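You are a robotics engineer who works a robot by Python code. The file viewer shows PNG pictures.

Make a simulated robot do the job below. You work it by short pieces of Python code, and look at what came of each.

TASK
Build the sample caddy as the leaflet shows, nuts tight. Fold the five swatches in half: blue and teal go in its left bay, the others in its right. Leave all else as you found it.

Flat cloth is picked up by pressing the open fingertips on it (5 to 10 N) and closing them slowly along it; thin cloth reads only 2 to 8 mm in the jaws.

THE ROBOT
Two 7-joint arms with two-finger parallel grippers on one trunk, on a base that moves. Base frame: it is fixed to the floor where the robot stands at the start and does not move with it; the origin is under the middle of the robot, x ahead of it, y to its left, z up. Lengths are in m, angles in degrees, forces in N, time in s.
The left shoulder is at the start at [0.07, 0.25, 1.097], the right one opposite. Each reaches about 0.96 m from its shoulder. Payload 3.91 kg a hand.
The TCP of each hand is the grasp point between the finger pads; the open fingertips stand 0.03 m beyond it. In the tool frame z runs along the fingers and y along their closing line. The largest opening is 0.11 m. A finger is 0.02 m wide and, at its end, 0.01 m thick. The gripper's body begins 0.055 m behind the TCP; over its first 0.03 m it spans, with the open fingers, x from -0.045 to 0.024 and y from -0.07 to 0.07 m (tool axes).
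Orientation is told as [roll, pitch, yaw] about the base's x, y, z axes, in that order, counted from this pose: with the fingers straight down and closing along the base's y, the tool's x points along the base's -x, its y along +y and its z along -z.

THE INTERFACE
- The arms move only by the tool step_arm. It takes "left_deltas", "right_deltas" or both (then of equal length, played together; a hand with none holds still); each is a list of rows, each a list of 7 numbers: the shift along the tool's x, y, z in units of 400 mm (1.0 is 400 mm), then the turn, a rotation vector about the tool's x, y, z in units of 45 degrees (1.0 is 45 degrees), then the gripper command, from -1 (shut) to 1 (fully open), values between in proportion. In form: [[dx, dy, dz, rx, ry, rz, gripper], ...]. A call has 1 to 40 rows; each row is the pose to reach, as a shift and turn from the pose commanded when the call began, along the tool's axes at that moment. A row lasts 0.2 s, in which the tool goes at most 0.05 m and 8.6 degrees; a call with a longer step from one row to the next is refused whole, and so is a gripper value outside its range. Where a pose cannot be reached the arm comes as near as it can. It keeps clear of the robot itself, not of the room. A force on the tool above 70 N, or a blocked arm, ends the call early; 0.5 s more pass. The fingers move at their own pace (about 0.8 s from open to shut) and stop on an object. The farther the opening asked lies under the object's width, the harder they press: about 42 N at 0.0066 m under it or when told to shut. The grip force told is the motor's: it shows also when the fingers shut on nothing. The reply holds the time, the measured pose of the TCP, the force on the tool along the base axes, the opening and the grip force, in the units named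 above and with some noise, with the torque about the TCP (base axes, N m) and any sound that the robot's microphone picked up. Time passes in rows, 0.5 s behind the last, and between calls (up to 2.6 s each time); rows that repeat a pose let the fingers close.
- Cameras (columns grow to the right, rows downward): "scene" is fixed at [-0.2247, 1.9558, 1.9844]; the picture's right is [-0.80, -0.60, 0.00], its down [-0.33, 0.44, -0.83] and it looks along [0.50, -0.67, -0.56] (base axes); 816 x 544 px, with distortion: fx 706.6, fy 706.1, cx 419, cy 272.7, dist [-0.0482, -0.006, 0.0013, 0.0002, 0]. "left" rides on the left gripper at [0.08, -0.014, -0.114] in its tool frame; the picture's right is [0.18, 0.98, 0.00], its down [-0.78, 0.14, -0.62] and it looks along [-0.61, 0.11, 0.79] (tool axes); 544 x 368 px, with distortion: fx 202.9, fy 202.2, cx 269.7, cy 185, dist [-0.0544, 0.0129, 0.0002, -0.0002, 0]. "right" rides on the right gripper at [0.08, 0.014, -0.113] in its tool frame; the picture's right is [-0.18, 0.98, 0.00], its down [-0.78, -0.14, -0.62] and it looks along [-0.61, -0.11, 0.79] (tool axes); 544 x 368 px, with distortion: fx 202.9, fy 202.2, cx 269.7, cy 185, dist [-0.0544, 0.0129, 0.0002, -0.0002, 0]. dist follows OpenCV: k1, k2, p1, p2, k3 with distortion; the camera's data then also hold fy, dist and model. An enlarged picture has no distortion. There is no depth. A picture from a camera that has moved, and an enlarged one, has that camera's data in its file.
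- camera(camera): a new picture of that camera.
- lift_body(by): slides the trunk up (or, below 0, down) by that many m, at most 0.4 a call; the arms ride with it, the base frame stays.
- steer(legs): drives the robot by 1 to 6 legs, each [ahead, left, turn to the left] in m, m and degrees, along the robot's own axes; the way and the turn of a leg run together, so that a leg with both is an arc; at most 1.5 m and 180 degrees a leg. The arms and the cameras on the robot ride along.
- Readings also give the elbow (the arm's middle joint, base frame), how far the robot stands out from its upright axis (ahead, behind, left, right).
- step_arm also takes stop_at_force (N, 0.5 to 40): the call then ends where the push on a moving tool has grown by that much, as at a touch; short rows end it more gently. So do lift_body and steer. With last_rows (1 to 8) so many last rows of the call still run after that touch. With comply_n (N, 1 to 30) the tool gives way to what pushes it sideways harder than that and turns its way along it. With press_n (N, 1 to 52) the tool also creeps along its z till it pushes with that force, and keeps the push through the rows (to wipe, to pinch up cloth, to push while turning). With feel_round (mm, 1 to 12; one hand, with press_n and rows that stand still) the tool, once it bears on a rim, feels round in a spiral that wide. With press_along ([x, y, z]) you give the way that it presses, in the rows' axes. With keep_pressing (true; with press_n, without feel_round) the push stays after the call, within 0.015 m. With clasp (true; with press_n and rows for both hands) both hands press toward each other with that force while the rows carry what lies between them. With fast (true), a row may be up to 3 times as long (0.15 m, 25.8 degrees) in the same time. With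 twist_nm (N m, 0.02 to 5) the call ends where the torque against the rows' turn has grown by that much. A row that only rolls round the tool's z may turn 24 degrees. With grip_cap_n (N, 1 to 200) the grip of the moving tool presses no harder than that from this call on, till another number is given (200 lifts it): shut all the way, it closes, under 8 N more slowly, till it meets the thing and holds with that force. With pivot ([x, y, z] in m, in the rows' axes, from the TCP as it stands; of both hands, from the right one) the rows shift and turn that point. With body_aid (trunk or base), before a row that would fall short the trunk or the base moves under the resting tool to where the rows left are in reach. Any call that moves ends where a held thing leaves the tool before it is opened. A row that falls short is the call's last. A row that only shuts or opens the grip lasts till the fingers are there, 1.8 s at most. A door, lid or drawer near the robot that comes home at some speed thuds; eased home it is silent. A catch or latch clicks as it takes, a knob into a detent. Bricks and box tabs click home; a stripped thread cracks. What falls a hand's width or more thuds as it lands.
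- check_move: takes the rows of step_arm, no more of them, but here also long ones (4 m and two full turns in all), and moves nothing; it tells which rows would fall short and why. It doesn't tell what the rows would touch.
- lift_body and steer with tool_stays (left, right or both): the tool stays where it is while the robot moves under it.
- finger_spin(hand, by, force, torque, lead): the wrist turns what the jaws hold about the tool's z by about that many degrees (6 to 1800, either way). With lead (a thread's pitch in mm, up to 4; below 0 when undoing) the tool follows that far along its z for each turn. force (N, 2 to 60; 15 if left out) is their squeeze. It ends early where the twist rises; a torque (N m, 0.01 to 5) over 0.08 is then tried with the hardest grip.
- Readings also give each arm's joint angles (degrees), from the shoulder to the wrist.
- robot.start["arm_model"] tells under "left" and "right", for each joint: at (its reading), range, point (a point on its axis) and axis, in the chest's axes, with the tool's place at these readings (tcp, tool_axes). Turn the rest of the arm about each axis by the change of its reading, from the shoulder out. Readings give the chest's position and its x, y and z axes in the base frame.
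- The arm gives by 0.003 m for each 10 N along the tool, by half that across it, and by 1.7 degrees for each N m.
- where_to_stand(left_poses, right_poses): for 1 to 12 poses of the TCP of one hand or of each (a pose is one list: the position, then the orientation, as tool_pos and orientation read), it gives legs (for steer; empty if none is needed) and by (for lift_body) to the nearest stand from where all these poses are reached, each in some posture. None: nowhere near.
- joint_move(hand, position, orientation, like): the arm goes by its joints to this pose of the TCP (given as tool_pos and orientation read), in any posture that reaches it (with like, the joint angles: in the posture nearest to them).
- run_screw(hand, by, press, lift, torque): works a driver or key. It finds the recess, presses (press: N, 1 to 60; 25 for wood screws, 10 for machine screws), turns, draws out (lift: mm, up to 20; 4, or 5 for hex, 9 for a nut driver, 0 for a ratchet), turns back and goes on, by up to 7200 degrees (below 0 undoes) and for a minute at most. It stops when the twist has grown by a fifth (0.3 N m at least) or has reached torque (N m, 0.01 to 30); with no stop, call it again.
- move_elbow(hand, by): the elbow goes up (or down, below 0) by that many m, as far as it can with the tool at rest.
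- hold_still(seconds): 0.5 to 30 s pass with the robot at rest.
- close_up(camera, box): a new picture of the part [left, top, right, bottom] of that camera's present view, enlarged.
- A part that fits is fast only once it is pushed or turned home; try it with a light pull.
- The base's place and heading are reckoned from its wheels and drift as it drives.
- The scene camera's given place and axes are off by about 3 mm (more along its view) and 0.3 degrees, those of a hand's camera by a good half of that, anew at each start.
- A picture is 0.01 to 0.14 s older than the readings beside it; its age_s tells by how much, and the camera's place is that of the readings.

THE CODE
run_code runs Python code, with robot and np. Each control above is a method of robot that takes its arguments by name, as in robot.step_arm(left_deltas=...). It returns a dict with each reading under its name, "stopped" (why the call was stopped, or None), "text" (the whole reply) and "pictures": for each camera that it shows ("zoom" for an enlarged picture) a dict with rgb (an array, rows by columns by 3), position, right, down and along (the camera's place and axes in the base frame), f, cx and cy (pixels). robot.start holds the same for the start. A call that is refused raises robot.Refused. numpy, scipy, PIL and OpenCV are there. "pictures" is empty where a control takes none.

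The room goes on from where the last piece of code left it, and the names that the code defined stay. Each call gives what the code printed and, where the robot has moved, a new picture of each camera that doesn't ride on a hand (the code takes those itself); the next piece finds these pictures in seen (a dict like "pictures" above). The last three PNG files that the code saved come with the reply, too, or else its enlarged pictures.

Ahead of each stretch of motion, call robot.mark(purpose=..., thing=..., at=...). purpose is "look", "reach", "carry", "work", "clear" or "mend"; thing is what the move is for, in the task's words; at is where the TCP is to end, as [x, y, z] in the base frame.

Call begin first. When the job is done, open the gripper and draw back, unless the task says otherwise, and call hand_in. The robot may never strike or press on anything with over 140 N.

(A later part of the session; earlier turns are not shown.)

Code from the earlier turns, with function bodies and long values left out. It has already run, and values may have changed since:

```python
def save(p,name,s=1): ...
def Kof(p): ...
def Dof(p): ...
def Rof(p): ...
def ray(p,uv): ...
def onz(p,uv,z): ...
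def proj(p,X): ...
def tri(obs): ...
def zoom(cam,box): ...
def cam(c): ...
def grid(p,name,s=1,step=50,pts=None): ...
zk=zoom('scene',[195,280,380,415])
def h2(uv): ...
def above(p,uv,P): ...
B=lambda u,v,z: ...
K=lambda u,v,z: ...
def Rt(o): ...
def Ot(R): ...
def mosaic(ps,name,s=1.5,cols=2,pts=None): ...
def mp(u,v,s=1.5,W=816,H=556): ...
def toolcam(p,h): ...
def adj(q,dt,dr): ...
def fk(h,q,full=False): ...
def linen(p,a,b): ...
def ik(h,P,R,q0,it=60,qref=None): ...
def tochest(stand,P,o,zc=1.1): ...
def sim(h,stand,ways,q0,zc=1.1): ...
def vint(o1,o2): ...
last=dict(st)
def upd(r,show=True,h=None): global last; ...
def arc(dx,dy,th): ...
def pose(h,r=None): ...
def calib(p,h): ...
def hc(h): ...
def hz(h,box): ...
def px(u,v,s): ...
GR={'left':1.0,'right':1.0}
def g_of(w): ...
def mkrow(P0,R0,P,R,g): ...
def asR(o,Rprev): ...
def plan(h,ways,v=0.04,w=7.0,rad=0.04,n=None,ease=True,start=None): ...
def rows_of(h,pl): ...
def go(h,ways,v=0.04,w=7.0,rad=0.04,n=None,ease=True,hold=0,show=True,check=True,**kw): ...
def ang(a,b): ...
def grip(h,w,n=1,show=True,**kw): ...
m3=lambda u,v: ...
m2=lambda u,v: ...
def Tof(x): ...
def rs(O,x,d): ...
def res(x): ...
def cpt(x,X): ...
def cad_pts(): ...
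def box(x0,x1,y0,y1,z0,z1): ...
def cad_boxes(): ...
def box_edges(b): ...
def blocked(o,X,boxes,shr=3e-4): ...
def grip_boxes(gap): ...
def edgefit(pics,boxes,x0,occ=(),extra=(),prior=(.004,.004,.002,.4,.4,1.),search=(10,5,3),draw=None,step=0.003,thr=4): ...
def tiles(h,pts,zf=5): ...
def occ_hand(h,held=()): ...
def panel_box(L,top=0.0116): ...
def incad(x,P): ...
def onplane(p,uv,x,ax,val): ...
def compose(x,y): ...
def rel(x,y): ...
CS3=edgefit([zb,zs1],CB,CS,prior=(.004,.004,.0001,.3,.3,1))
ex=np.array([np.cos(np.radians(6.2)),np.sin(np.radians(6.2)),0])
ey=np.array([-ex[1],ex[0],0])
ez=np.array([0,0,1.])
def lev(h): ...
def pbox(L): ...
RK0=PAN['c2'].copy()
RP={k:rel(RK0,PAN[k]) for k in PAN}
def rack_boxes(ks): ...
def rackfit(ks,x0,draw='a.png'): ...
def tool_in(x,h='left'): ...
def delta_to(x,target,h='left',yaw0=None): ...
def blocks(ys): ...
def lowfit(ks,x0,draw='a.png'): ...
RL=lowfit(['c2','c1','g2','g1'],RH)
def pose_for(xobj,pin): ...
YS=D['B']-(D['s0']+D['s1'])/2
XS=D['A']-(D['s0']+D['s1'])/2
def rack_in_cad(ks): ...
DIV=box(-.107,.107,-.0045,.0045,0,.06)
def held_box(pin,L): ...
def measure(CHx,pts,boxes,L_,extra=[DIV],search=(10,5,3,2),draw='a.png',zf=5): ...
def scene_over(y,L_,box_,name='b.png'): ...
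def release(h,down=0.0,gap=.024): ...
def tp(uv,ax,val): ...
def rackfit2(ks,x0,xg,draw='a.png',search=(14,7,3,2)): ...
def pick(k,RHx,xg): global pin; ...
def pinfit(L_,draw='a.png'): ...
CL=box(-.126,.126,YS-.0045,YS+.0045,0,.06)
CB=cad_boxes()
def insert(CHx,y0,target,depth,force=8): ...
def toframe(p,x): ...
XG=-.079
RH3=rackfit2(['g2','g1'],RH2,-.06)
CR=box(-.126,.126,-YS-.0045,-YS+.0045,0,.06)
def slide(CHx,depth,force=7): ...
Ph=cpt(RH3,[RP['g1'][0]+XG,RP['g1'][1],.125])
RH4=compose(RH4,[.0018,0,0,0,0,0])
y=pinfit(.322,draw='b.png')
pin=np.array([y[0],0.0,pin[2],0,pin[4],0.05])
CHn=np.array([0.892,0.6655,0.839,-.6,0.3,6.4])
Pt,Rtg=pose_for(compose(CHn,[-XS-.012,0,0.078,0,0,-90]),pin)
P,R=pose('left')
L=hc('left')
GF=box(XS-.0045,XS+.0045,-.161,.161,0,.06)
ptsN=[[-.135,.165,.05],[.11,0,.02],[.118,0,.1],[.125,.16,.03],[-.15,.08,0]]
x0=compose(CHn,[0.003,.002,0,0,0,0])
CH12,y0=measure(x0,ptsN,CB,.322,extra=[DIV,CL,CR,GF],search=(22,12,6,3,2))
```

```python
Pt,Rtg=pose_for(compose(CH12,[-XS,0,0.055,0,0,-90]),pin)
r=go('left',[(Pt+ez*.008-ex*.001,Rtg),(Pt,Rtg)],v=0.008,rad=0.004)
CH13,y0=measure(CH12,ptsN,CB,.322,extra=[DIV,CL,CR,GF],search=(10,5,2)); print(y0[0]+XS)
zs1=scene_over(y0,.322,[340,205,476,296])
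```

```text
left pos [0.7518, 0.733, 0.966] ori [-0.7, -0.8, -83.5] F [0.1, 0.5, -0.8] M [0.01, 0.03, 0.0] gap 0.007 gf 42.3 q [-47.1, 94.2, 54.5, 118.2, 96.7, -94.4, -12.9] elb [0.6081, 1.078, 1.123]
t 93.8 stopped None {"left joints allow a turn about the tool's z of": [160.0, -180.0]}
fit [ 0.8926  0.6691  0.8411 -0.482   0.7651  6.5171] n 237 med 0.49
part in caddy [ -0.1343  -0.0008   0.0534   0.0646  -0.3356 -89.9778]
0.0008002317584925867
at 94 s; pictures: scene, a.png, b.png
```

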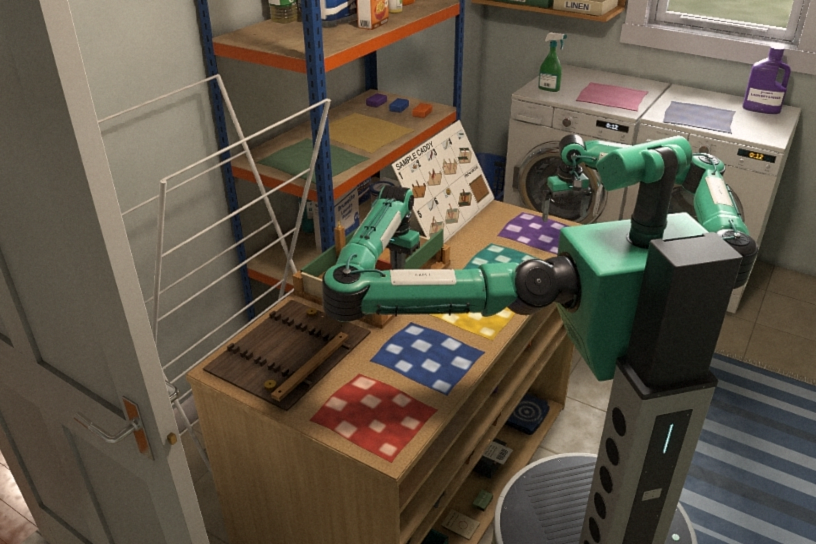

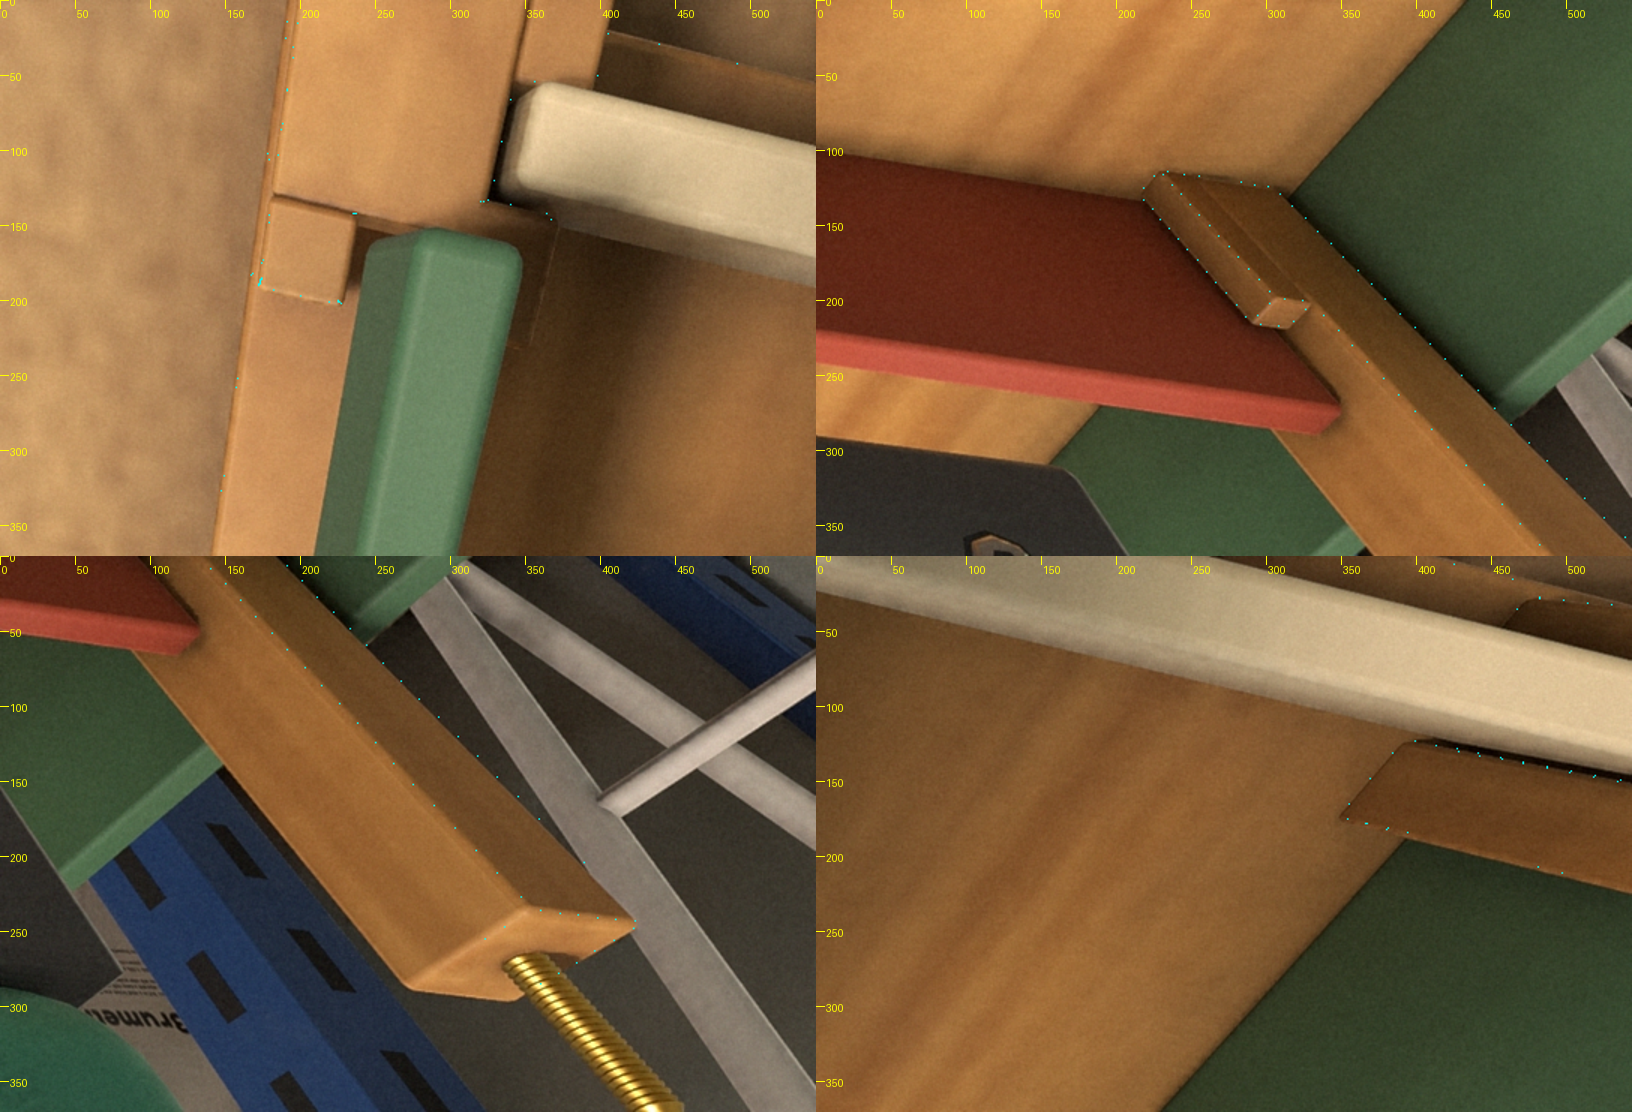

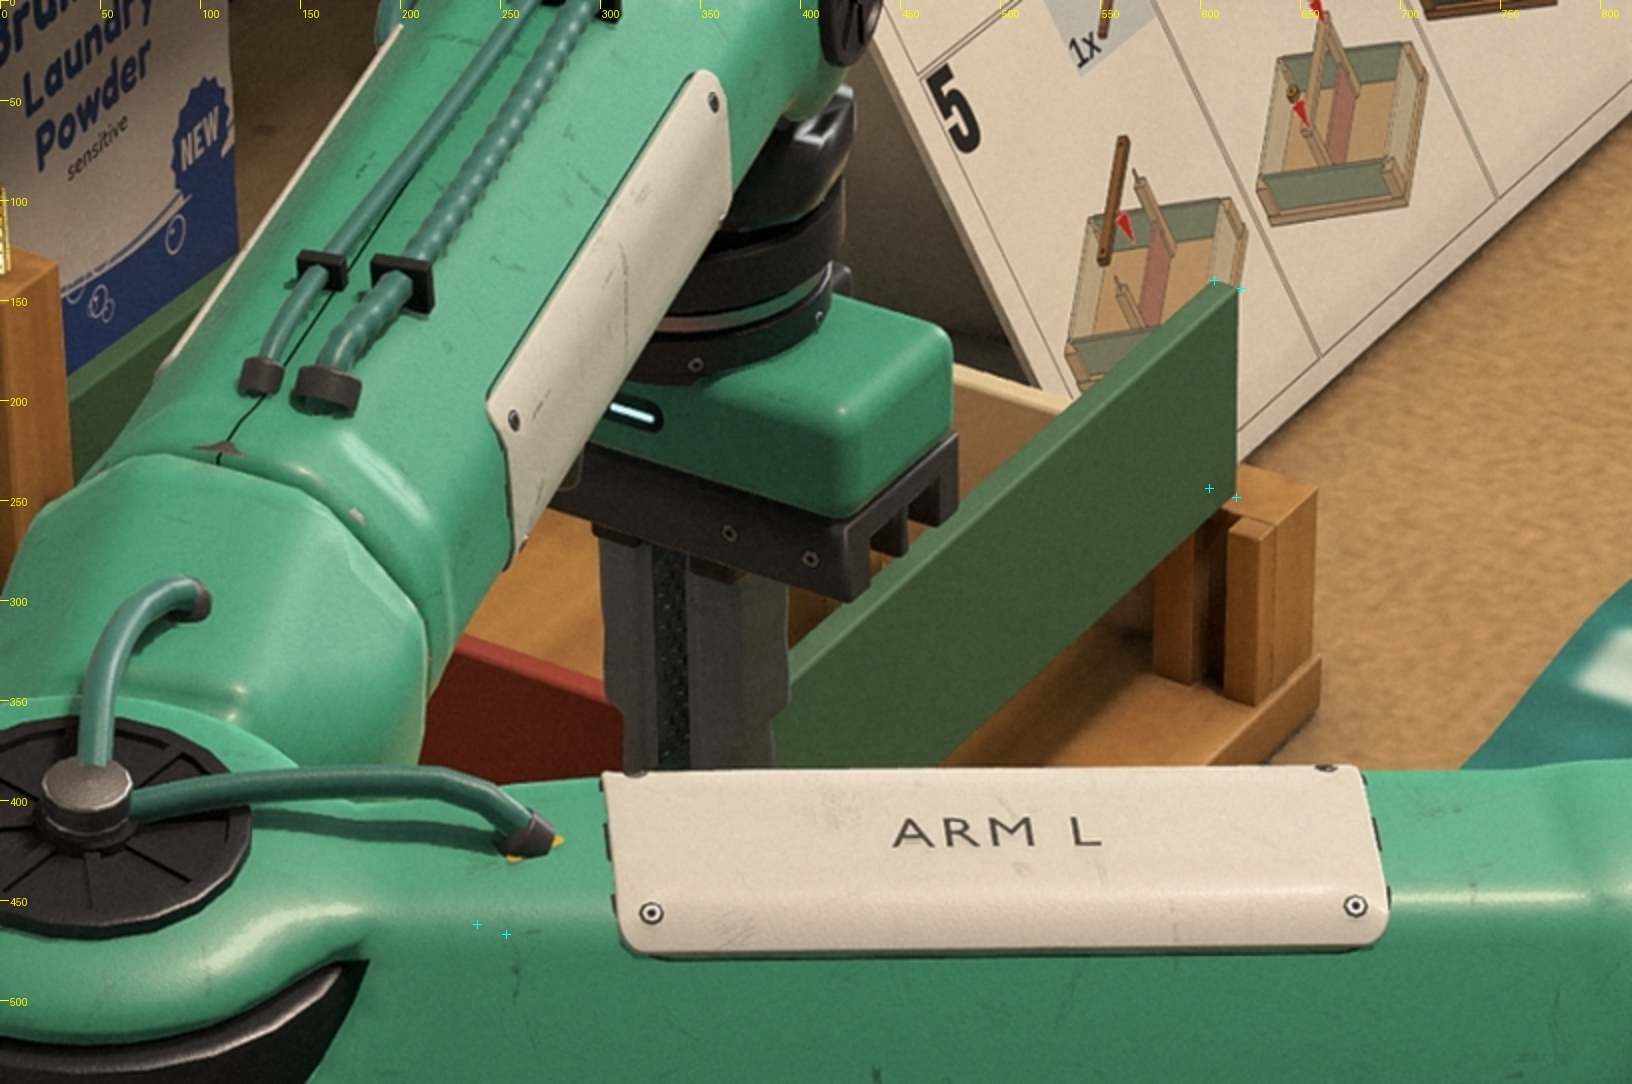

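```python
robot.mark(purpose='work',thing='second green panel (slide into the front slots)',at=(pose('left')[0]-ez*.054).tolist())
M0=np.array(last['left_moment']);F0=np.array(last['left_contact_force'])
r=insert(CH13,y0,(-XS,0.0002,-90.0),0.012,force=3)
dM=np.array(last['left_moment'])-M0; dF=np.array(last['left_contact_force'])-F0; print(dM,dF)
if not r['stopped'] and np.abs(dM).max()<.12 and abs(dF[2])<1.2: r=slide(CH13,.049)
```

```text
left pos [0.7512, 0.7333, 0.9541] ori [-0.7, -0.8, -83.5] F [0.3, 0.3, -0.7] M [0.03, 0.06, 0.01] gap 0.007 gf 41.7 q [-47.7, 93.8, 53.4, 118.6, 95.6, -92.9, -12.9] elb [0.6069, 1.079, 1.121]
t 95.5 stopped None {"left joints allow a turn about the tool's z of": [160.0, -180.0]}
part z now [ -0.1347  -0.0004   0.0415   0.0646  -0.3356 -89.9778]
[0.02 0.03 0.01] [ 0.2 -0.2  0.1]
left pos [0.7506, 0.7332, 0.9123] ori [-0.6, -0.7, -83.5] F [0.7, -0.2, 0.5] M [0.15, -0.01, -0.05] gap 0.007 gf 42.4 q [-50.2, 93.6, 49.3, 119.1, 92.1, -87.4, -12.9] elb [0.6068, 1.0791, 1.117]
t 98.1 stopped stopped in row 10 (left hand): the force on the tool changed by as much as was asked; the commanded pose now lies on the row's line, as far along as the tool got {"left joints allow a turn about the tool's z of": [160.0, -180.0], 'stopped in row 10 (left hand)': "the force on the tool changed by as much as was asked; the commanded pose now lies on the row's line, as far along as the tool got"}
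part now [ -0.1346   0.0001  -0.0005   0.1647  -0.2357 -89.9765]
at 98 s; pictures: scene
```

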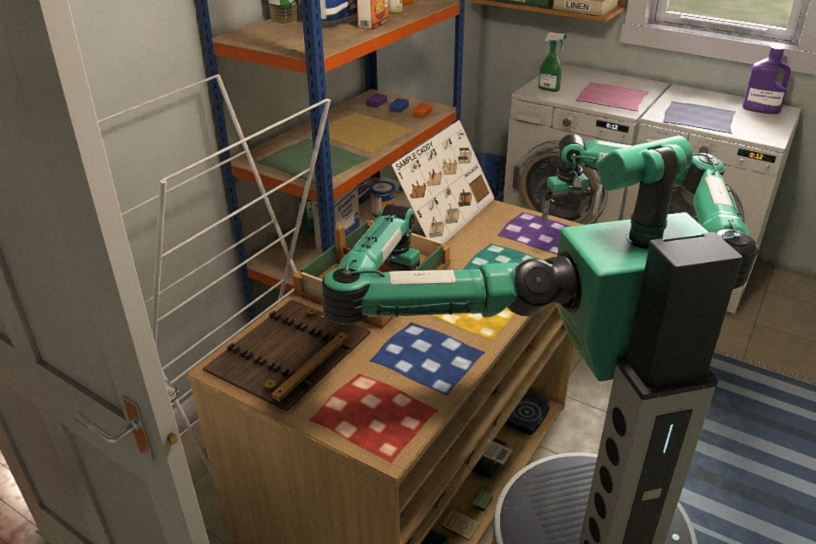

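```python
RKS=compose(CS3,RK0)
for zz in (.020,.022):
    print([onplane(zk,m2(*q),RKS,2,zz) for q in ((757,891),(1245,454),(688,911),(752,941),(1306,439),(1247,414))])
print(onplane(zk,m2(752,971),RKS,0,onplane(zk,m2(752,941),RKS,2,.021)[0]))
hc_=(onplane(zk,m2(757,891),RKS,2,.021)+onplane(zk,m2(1245,454),RKS,2,.021))/2; print(hc_)
robot.mark(purpose='clear',thing='second green panel',at=[0.75,0.733,0.96])
release('left',0,.024)
Ph=cpt(RL,[hc_[0]-.039,hc_[1],.115]); print(Ph)
robot.mark(purpose='reach',thing='handle bar',at=(Ph-ez*.075).tolist())
P,R=pose('left')
r=go('left',[((P[0],P[1],0.965),R),((0.75,0.93,0.965),R,.04),(Ph,RL[3:],.04)],v=0.045,w=8,rad=0.02)
L=hc('left'); grid(L,'a.png',2.5)
```

```text
[array([-0.136 , -0.0775,  0.02  ]), array([ 0.1   , -0.0784,  0.02  ]), array([-0.1528, -0.0659,  0.02  ]), array([-0.1527, -0.0898,  0.02  ]), array([ 0.1163, -0.0906,  0.02  ]), array([ 0.1168, -0.0668,  0.02  ])]
[array([-0.1376, -0.0791,  0.022 ]), array([ 0.098, -0.08 ,  0.022]), array([-0.1543, -0.0675,  0.022 ]), array([-0.1542, -0.0914,  0.022 ]), array([ 0.1144, -0.0921,  0.022 ]), array([ 0.1148, -0.0684,  0.022 ])]
[-0.1534 -0.0889  0.0083]
[-0.0189 -0.0787  0.021 ]
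left pos [0.7505, 0.7335, 0.912] ori [-0.7, -0.7, -83.5] F [0.2, 0.3, -0.4] M [-0.02, 0.02, 0.0] gap 0.0239 gf 0.1 q [-50.2, 93.6, 49.2, 119.1, 92.2, -87.4, -12.9] elb [0.6068, 1.0791, 1.117]
t 98.7 stopped None {'left_mean force': [0.38, 0.13, 0.02], 'right_mean force': [0.26, -0.06, 0.07], "left joints allow a turn about the tool's z of": [160.0, -180.0]}
[0.747  1.1088 0.9426]
left pos [0.747, 1.1086, 0.9434] ori [0.0, -0.7, -83.4] F [0.1, -0.1, 0.1] M [0.03, 0.03, 0.0] gap 0.0412 gf 0.0 q [-55.3, 56.1, 83.6, 100.3, 74.9, -115.0, -70.3] elb [0.411, 1.1659, 0.9821]
t 101.6 stopped None {"left joints allow a turn about the tool's z of": [100.0, -240.0]}
at 102 s; pictures: scene, a.png
```

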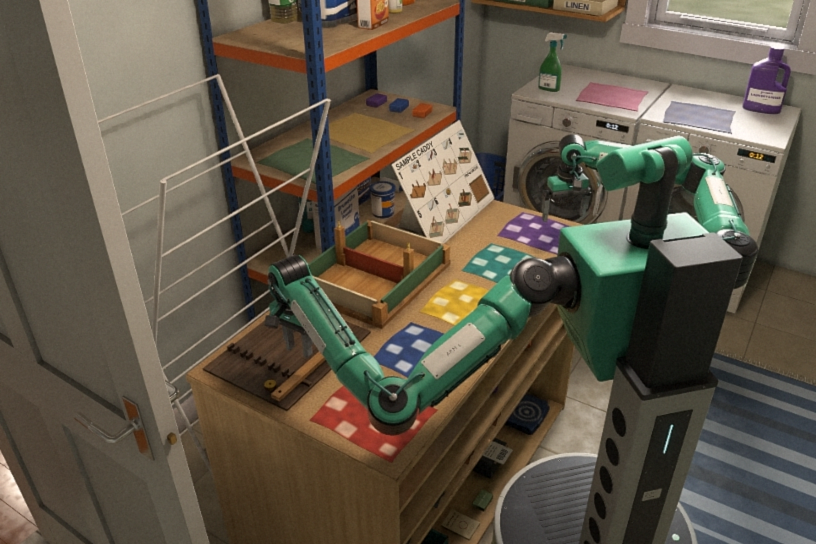

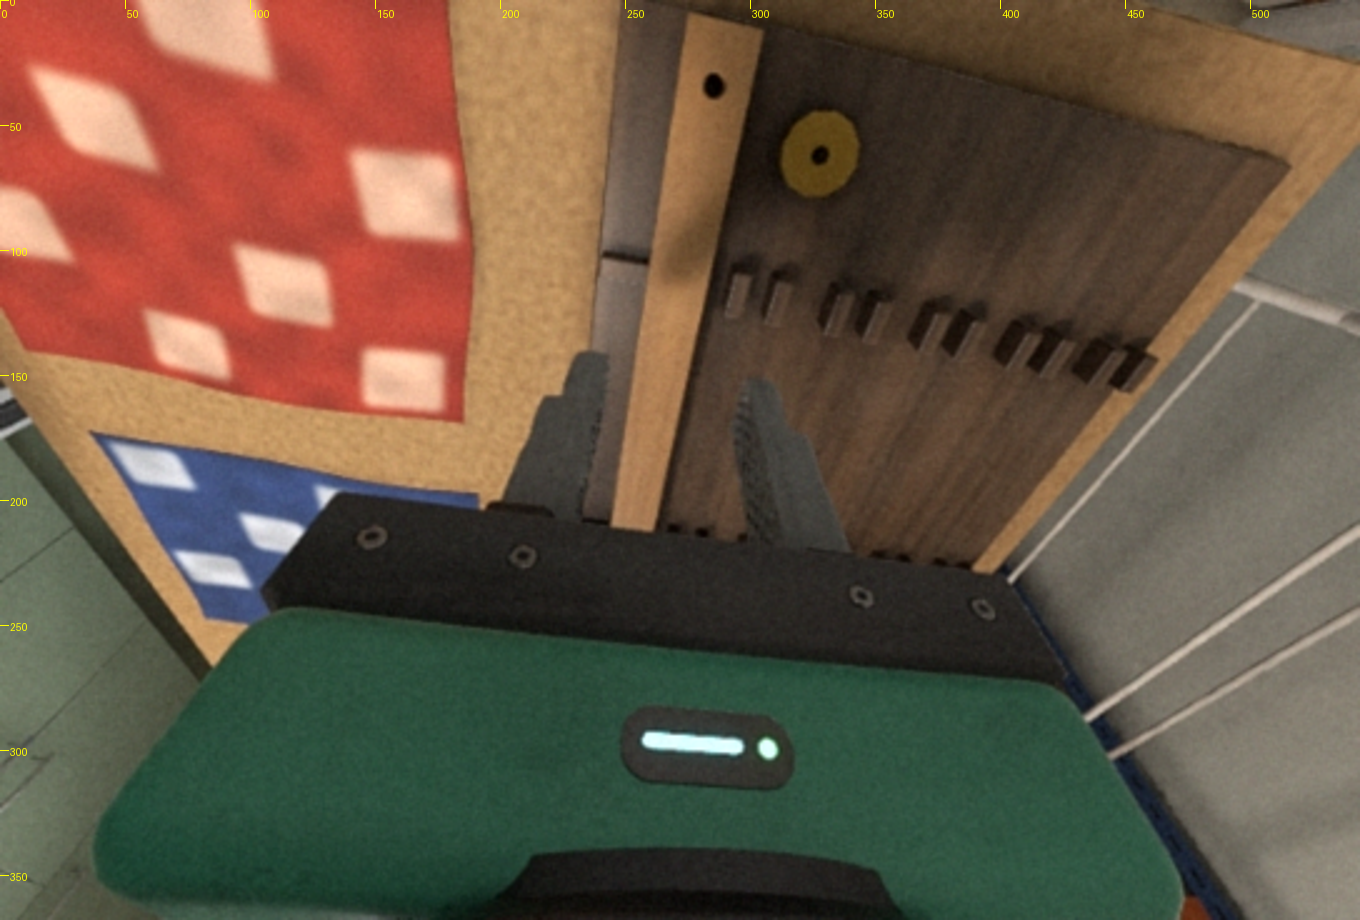

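```python
HB=[box(-.135,.135,-.012,.012,0,.012)]
h0=compose(RL,[hc_[0],hc_[1],.009,0,0,-.2])
Th=tiles('left',cpt(h0,[[-.118,0,.012],[-.05,0,.012],[0.02,0,.012],[.06,0,.012]]),zf=5)
HH=edgefit(Th,HB,h0,occ=occ_hand('left'),prior=(.004,.004,.001,.1,.1,1),search=(20,10,4,2),draw='a.png',step=.002)
for q in ((604,258),(648,265),(601,285),(731,272),(725,316),(742,318),(820,154)): print(q,onplane(L,px(*q,2.5),HH,2,0.002))
```

```text
fit [  0.7504   1.0701   0.8379   0.154   -0.7576 -83.3462] n 118 med 0.02
(604, 258) [-0.0526 -0.0312  0.002 ]
(648, 265) [-0.053 -0.013  0.002]
(601, 285) [-0.0412 -0.0314  0.002 ]
(731, 272) [-0.0564  0.0214  0.002 ]
(725, 316) [-0.0373  0.0234  0.002 ]
(742, 318) [-0.0378  0.031   0.002 ]
(820, 154) [-0.1048  0.0433  0.002 ]
at 102 s; pictures: a.png
```

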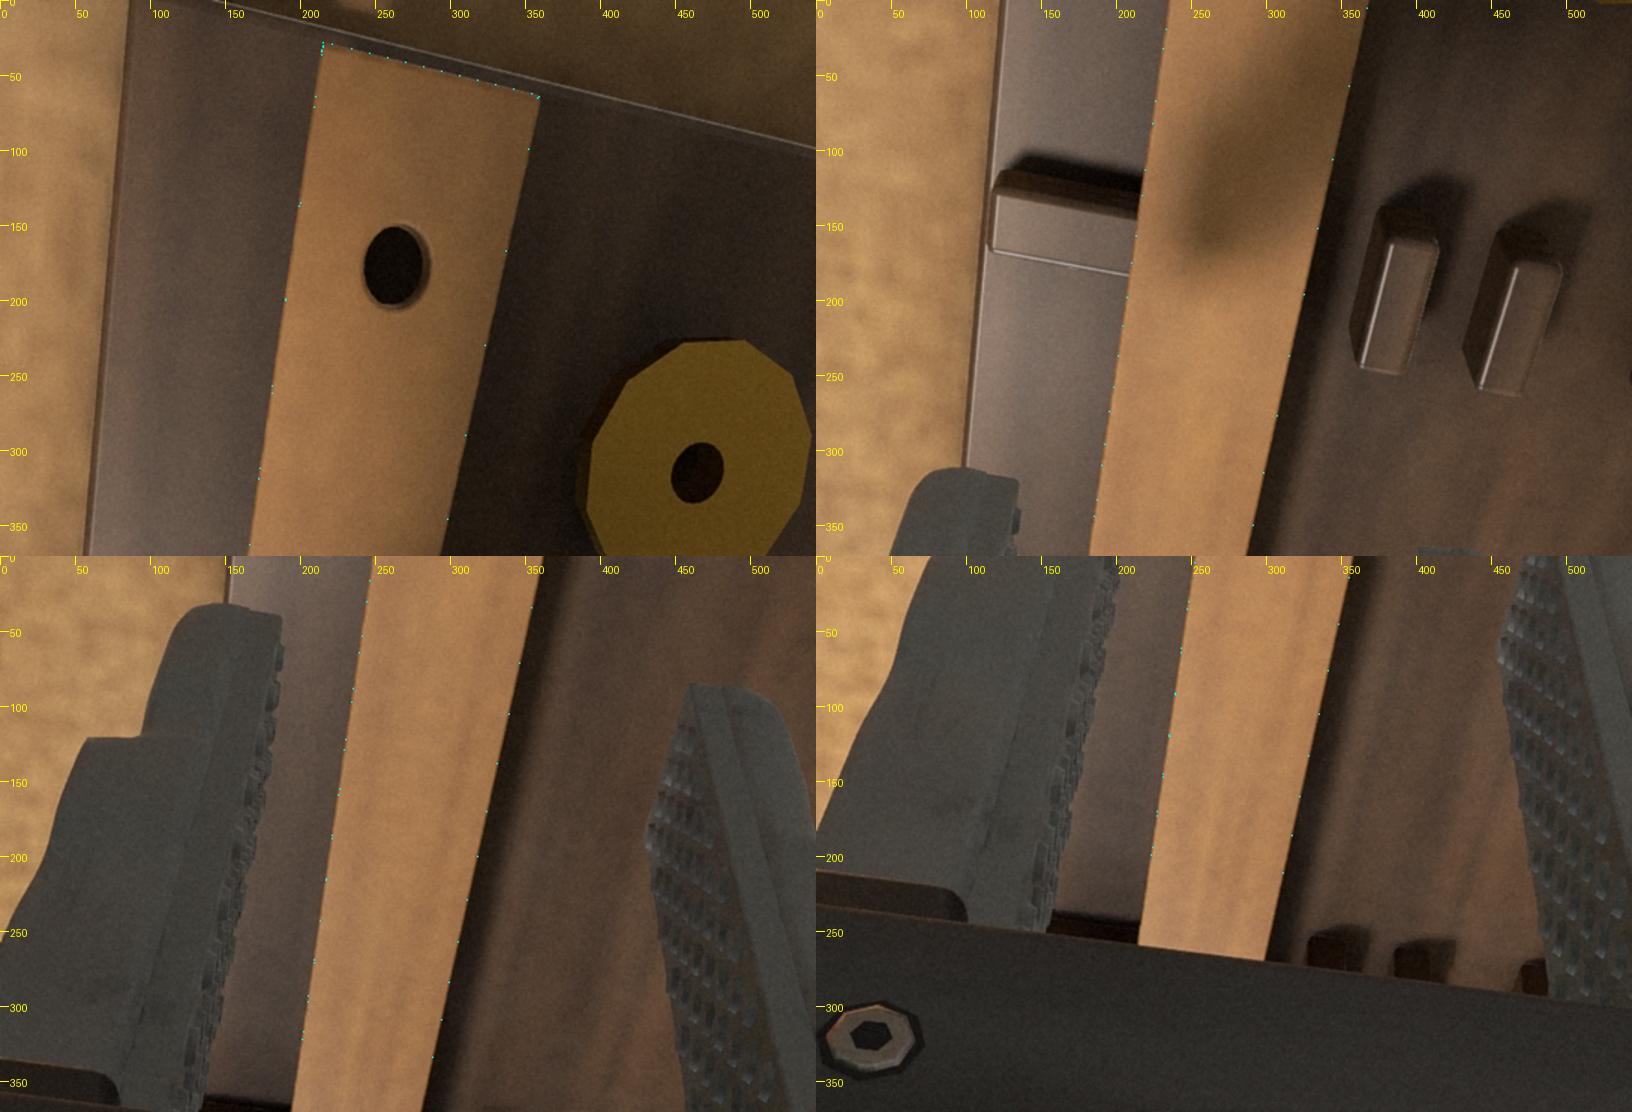

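```python
Pg=cpt(HH,[-.024,0,.0285]); o=HH[3:].copy()
pl=plan('left',[(Pg+ez*.025,o,.036),(Pg,o,.036)],v=0.02,rad=0.008); pl.append((pl[-1][0],pl[-1][1],-1.0))
r=upd(robot.step_arm(left_deltas=rows_of('left',pl)),h='left'); GR['left']=-1
pin=rel(lev('left'),HH); print(pin)
Z=hz('left',[230,0,366,92]); grid(Z,'a.png',2,pts=cpt(compose(lev('left'),pin),[[-.118,0,.012],[-.1145,0,.012],[-.1,.012,.012],[-.1,-.012,.012],[-.08,.012,.012],[-.08,-.012,.012]]))
```

```text
left pos [0.7478, 1.0942, 0.8654] ori [0.3, -0.7, -83.2] F [0.1, 0.1, 0.1] M [-0.02, 0.04, 0.02] gap 0.0229 gf 42.9 q [-54.5, 52.6, 72.8, 101.8, 72.1, -104.9, -69.2] elb [0.391, 1.164, 0.964]
t 103.6 stopped None {"left joints allow a turn about the tool's z of": [100.0, -240.0]}
[ 0.0239 -0.0004 -0.0278 -0.1478 -0.0583 -0.1459]
at 104 s; pictures: scene, a.png
```

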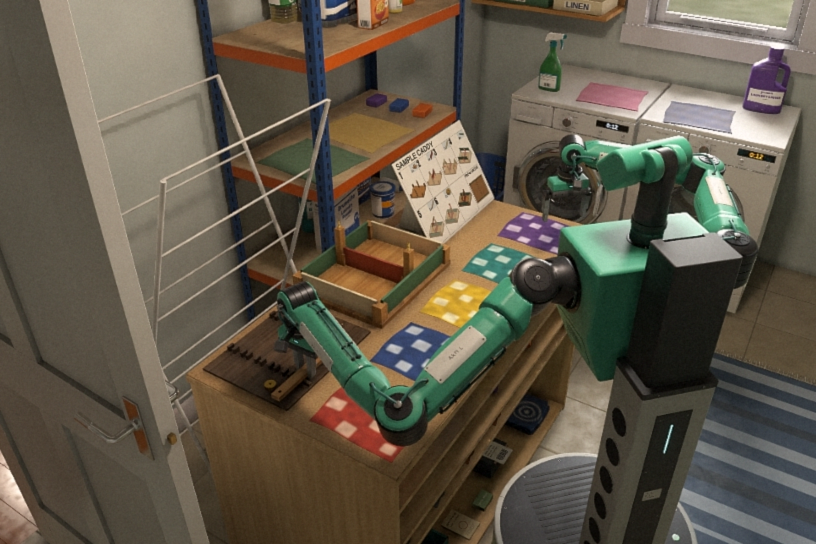

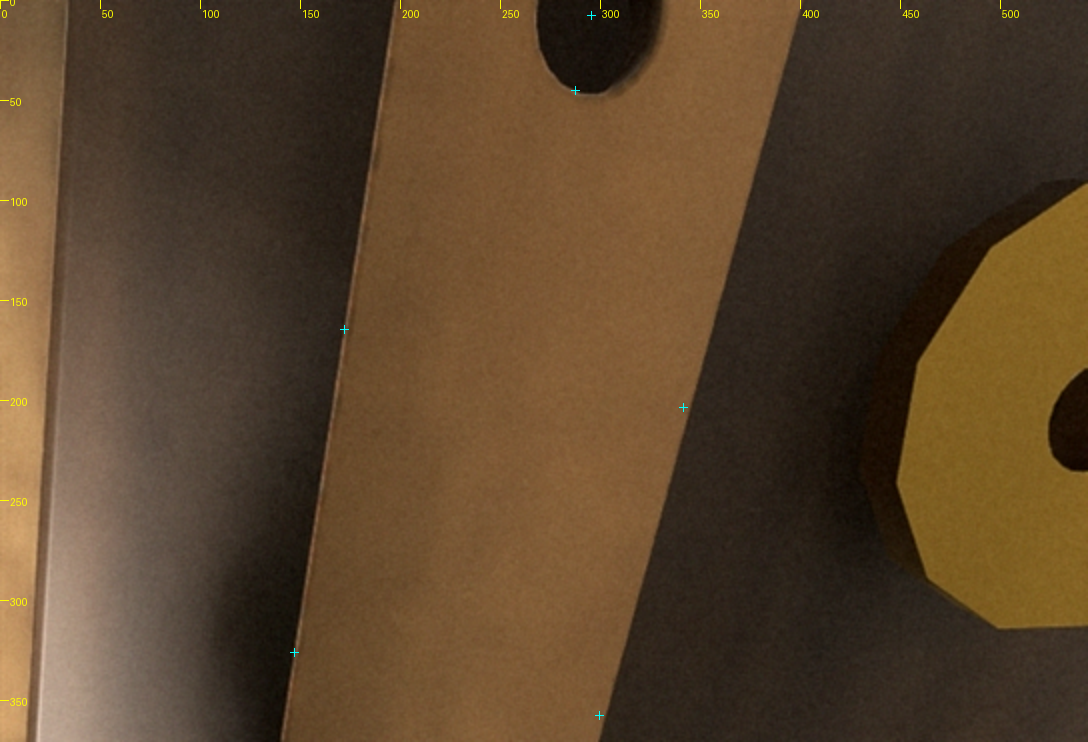

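```python
pin=np.array([0.0239,0.0,-0.0278,0,-0.06,0.0])
CHn=np.array([0.892,0.6665,0.839,-.5,0.2,6.35])
Pt,Rtg=pose_for(compose(CHn,[0,0,0.157,0,0,0]),pin); print(Pt,Ot(Rtg))
robot.mark(purpose='carry',thing='handle bar',at=(Pt-ez*.036).tolist())
P,R=pose('left')
r=go('left',[(P+ez*.07,R),((0.81,0.88,1.035),-30),(Pt+ey*.05+ez*.012,Rtg),(Pt,Rtg)],v=0.04,w=8,rad=0.03)
L=hc('left'); grid(L,'a.png',2.5,pts=cpt(CHn,cad_pts()))
```

```text
[0.8687 0.6655 1.0239] [-0.5     0.26    6.3495]
left pos [0.8672, 0.6643, 1.0245] ori [-0.6, 0.5, 6.2] F [0.1, 0.0, -0.8] M [0.0, 0.03, 0.01] gap 0.0229 gf 41.9 q [-49.1, 114.7, 52.7, 92.1, 106.4, -89.6, 66.5] elb [0.6639, 0.9801, 1.2109]
t 107.2 stopped None {"left joints allow a turn about the tool's z of": [240.0, -110.0]}
at 107 s; pictures: scene, a.png
```

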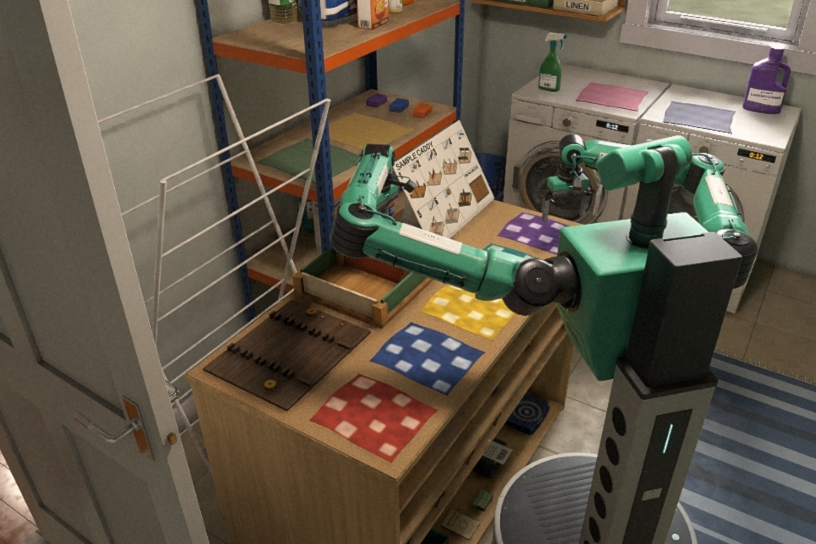

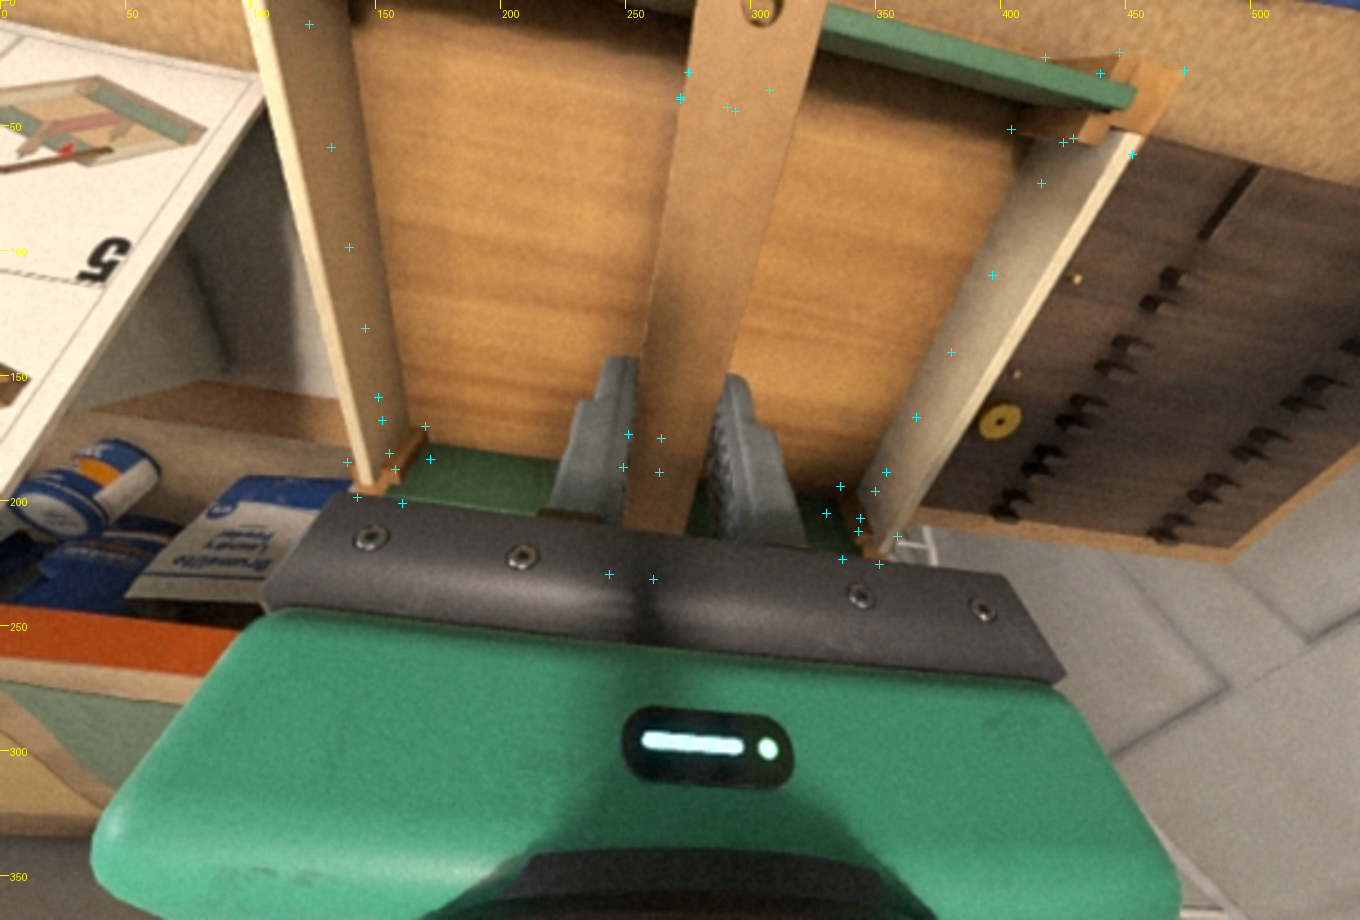

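```python
GN=box(-XS-.0045,-XS+.0045,-.161,.161,0,.06)
WALLS=[box(-.126,.126,s*YS-.004,s*YS+.004,0,.06) for s in (1,-1)]+[box(s*XS-.004,s*XS+.004,-.161,.161,0,.06) for s in (1,-1)]
def meas2(CHx,pts,held,search=(12,6,3,2),draw='a.png',h='left',extra=()):
    T=tiles(h,cpt(CHx,pts),zf=5)
    return edgefit(T,CB+WALLS,CHx,occ=occ_hand(h,held),extra=[DIV]+list(extra),prior=(.004,.004,.003,.4,.4,1),search=search,draw=draw)
hb=[box(-.162,.114,-.0135,.0135,.014,.03)]
ptsH=[[-.135,.165,.03],[.125,.165,.03],[.125,-.165,.03],[-.07,-.17,.03],[0,.17,.03],[-.13,.07,.03],[.02,-.17,.03]]
CH14=meas2(CHn,ptsH,hb)
lv=lev('left'); P,R=pose('left')
Th=tiles('left',[P+R@np.array([x,0,.016]) for x in (.08,.045,.015)],zf=4)
f=edgefit(Th,HB,compose(lv,pin),occ=occ_hand('left'),prior=(.0001,.001,.0005,.05,.05,.5),step=.002,search=(6,3,2)); print('pin',rel(lv,f))
y0=rel(CH14,f); print('handle in caddy',y0)
Z=hz('left',[255,0,346,62]); grid(Z,'b.png',2,pts=np.vstack([cpt(CH14,[[-.118,0,.146]]),cpt(f,[[-.118+.0041*np.cos(a),.0041*np.sin(a),.012] for a in np.arange(0,6.28,.785)])]))
```

```text
fit [ 0.8919  0.6689  0.8384 -0.8612  0.3133  6.3637] n 398 med 0.42
fit [ 0.8907  0.6664  0.9971 -0.5856  0.4427  6.131 ] n 43 med 0.34
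pin [ 0.0239 -0.0001 -0.0271  0.015  -0.0565 -0.0696]
handle in caddy [-0.0023 -0.0047  0.1587  0.2769  0.1329 -0.2308]
at 107 s; pictures: a.png, b.png
```

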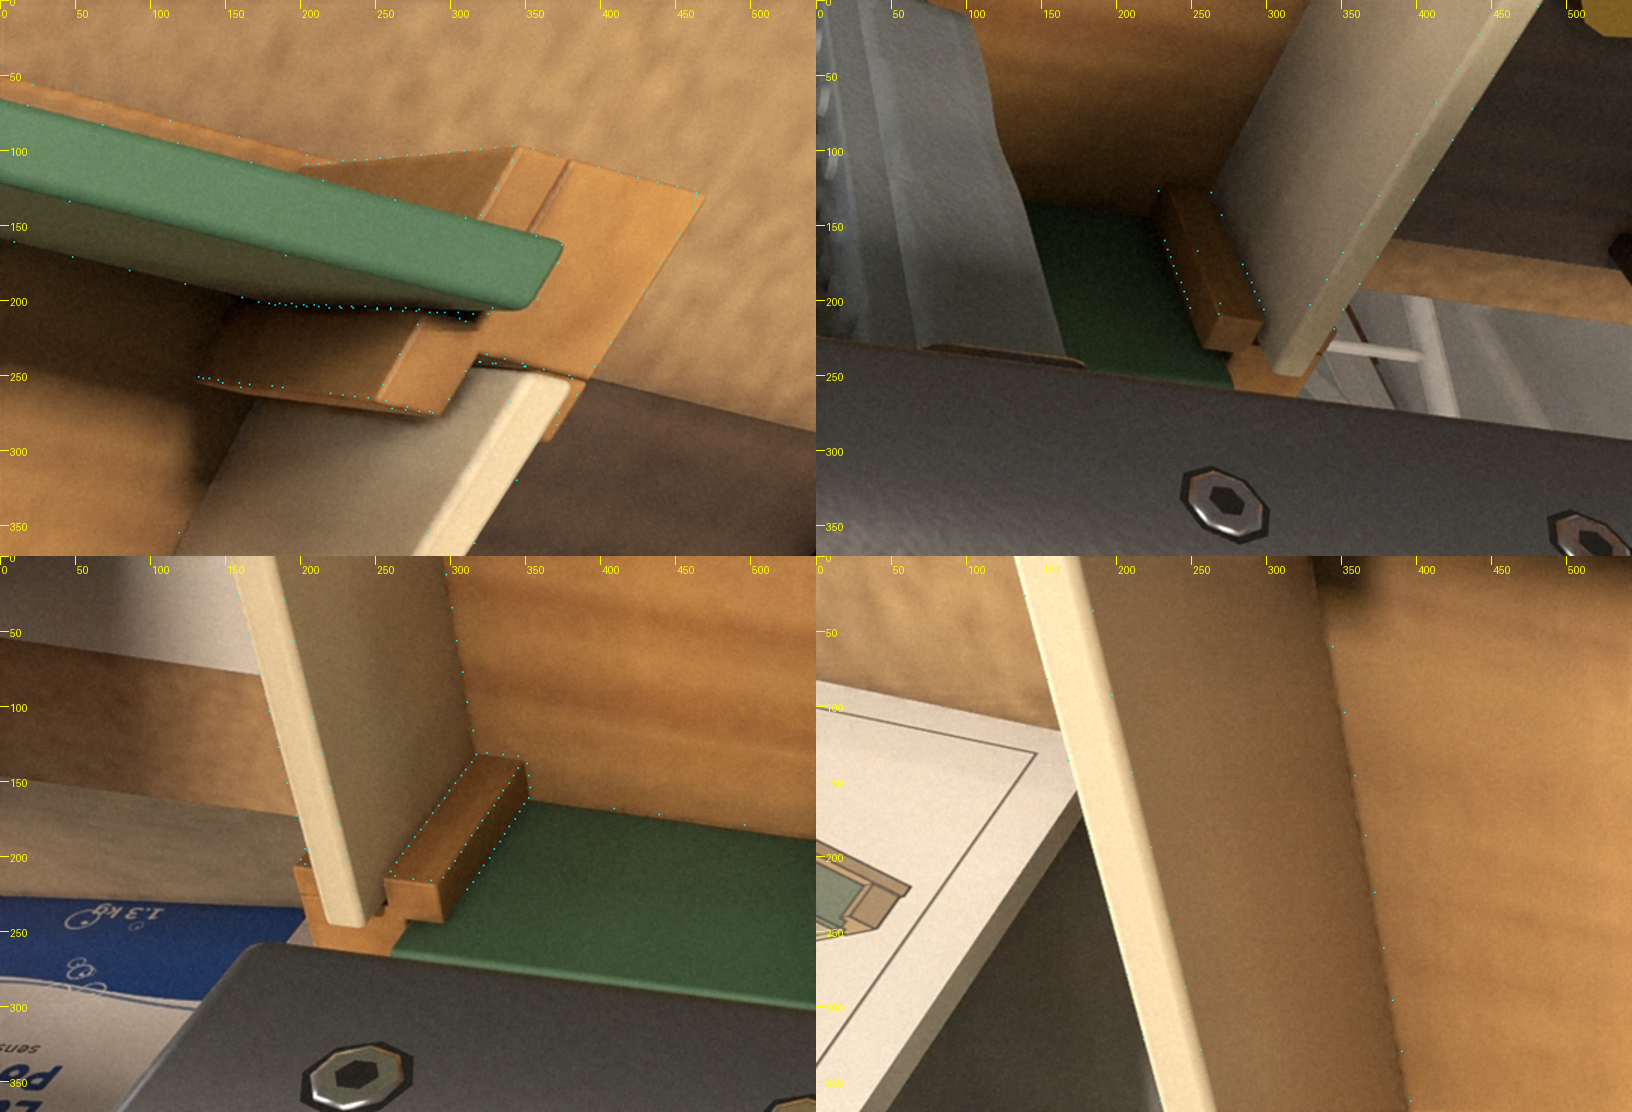

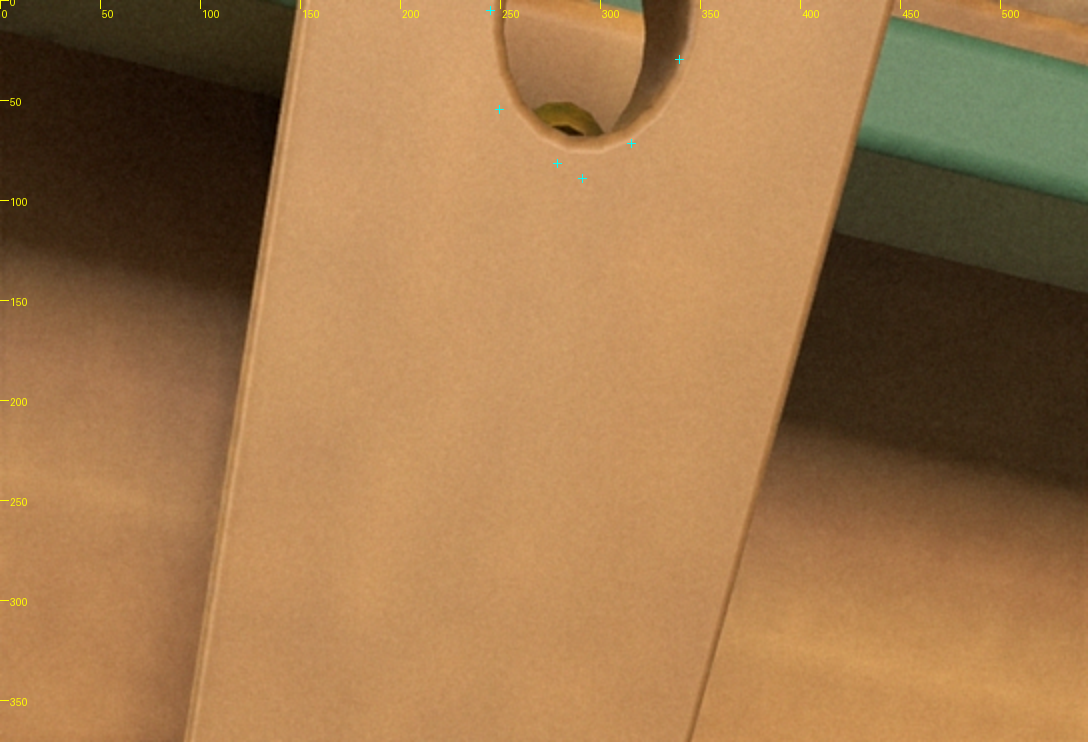

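```python
pin=np.array([0.0239,0.0,-0.0274,0,-0.06,-0.03])
CH14c=compose(CH14,[0,-.0013,0,0,0,0])
Pt,Rtg=pose_for(compose(CH14c,[0,0,0.1505,0.2,0,0]),pin)
r=go('left',[(Pt+ez*.003,Rtg),(Pt,Rtg)],v=0.005,rad=0.002)
CH15=meas2(CH14,ptsH,hb,draw=None,search=(8,4,2)); f=compose(lev('left'),pin); y0=rel(CH15,f); print(y0)
Z=hz('left',[255,0,346,62]); grid(Z,'b.png',3,pts=np.vstack([cpt(CH15,[[-.118+.003*np.cos(a),.003*np.sin(a),.145] for a in np.arange(0,6.28,.785)])]))
print(proj(Z,cpt(f,[[-.118,0,-.0045],[-.118,0.001,-.0045],[-.117,0,-.0045]]))*3+1)
```

```text
left pos [0.8686, 0.6682, 1.0173] ori [-0.4, 0.1, 6.2] F [-0.1, 0.3, -0.7] M [-0.03, 0.0, 0.0] gap 0.0229 gf 41.7 q [-49.4, 114.3, 52.1, 92.4, 105.7, -89.0, 66.3] elb [0.6631, 0.9821, 1.2079]
t 108.3 stopped None {"left joints allow a turn about the tool's z of": [240.0, -110.0]}
fit [ 0.8919  0.6688  0.8383 -0.7468  0.3563  6.397 ] n 370 med 0.36
[-0.0003 -0.0002  0.1515  0.3482 -0.3135 -0.2307]
[[810.6278 127.8008]
 [840.8986 135.4266]
 [802.0623 169.2919]]
at 108 s; pictures: scene, b.png
```

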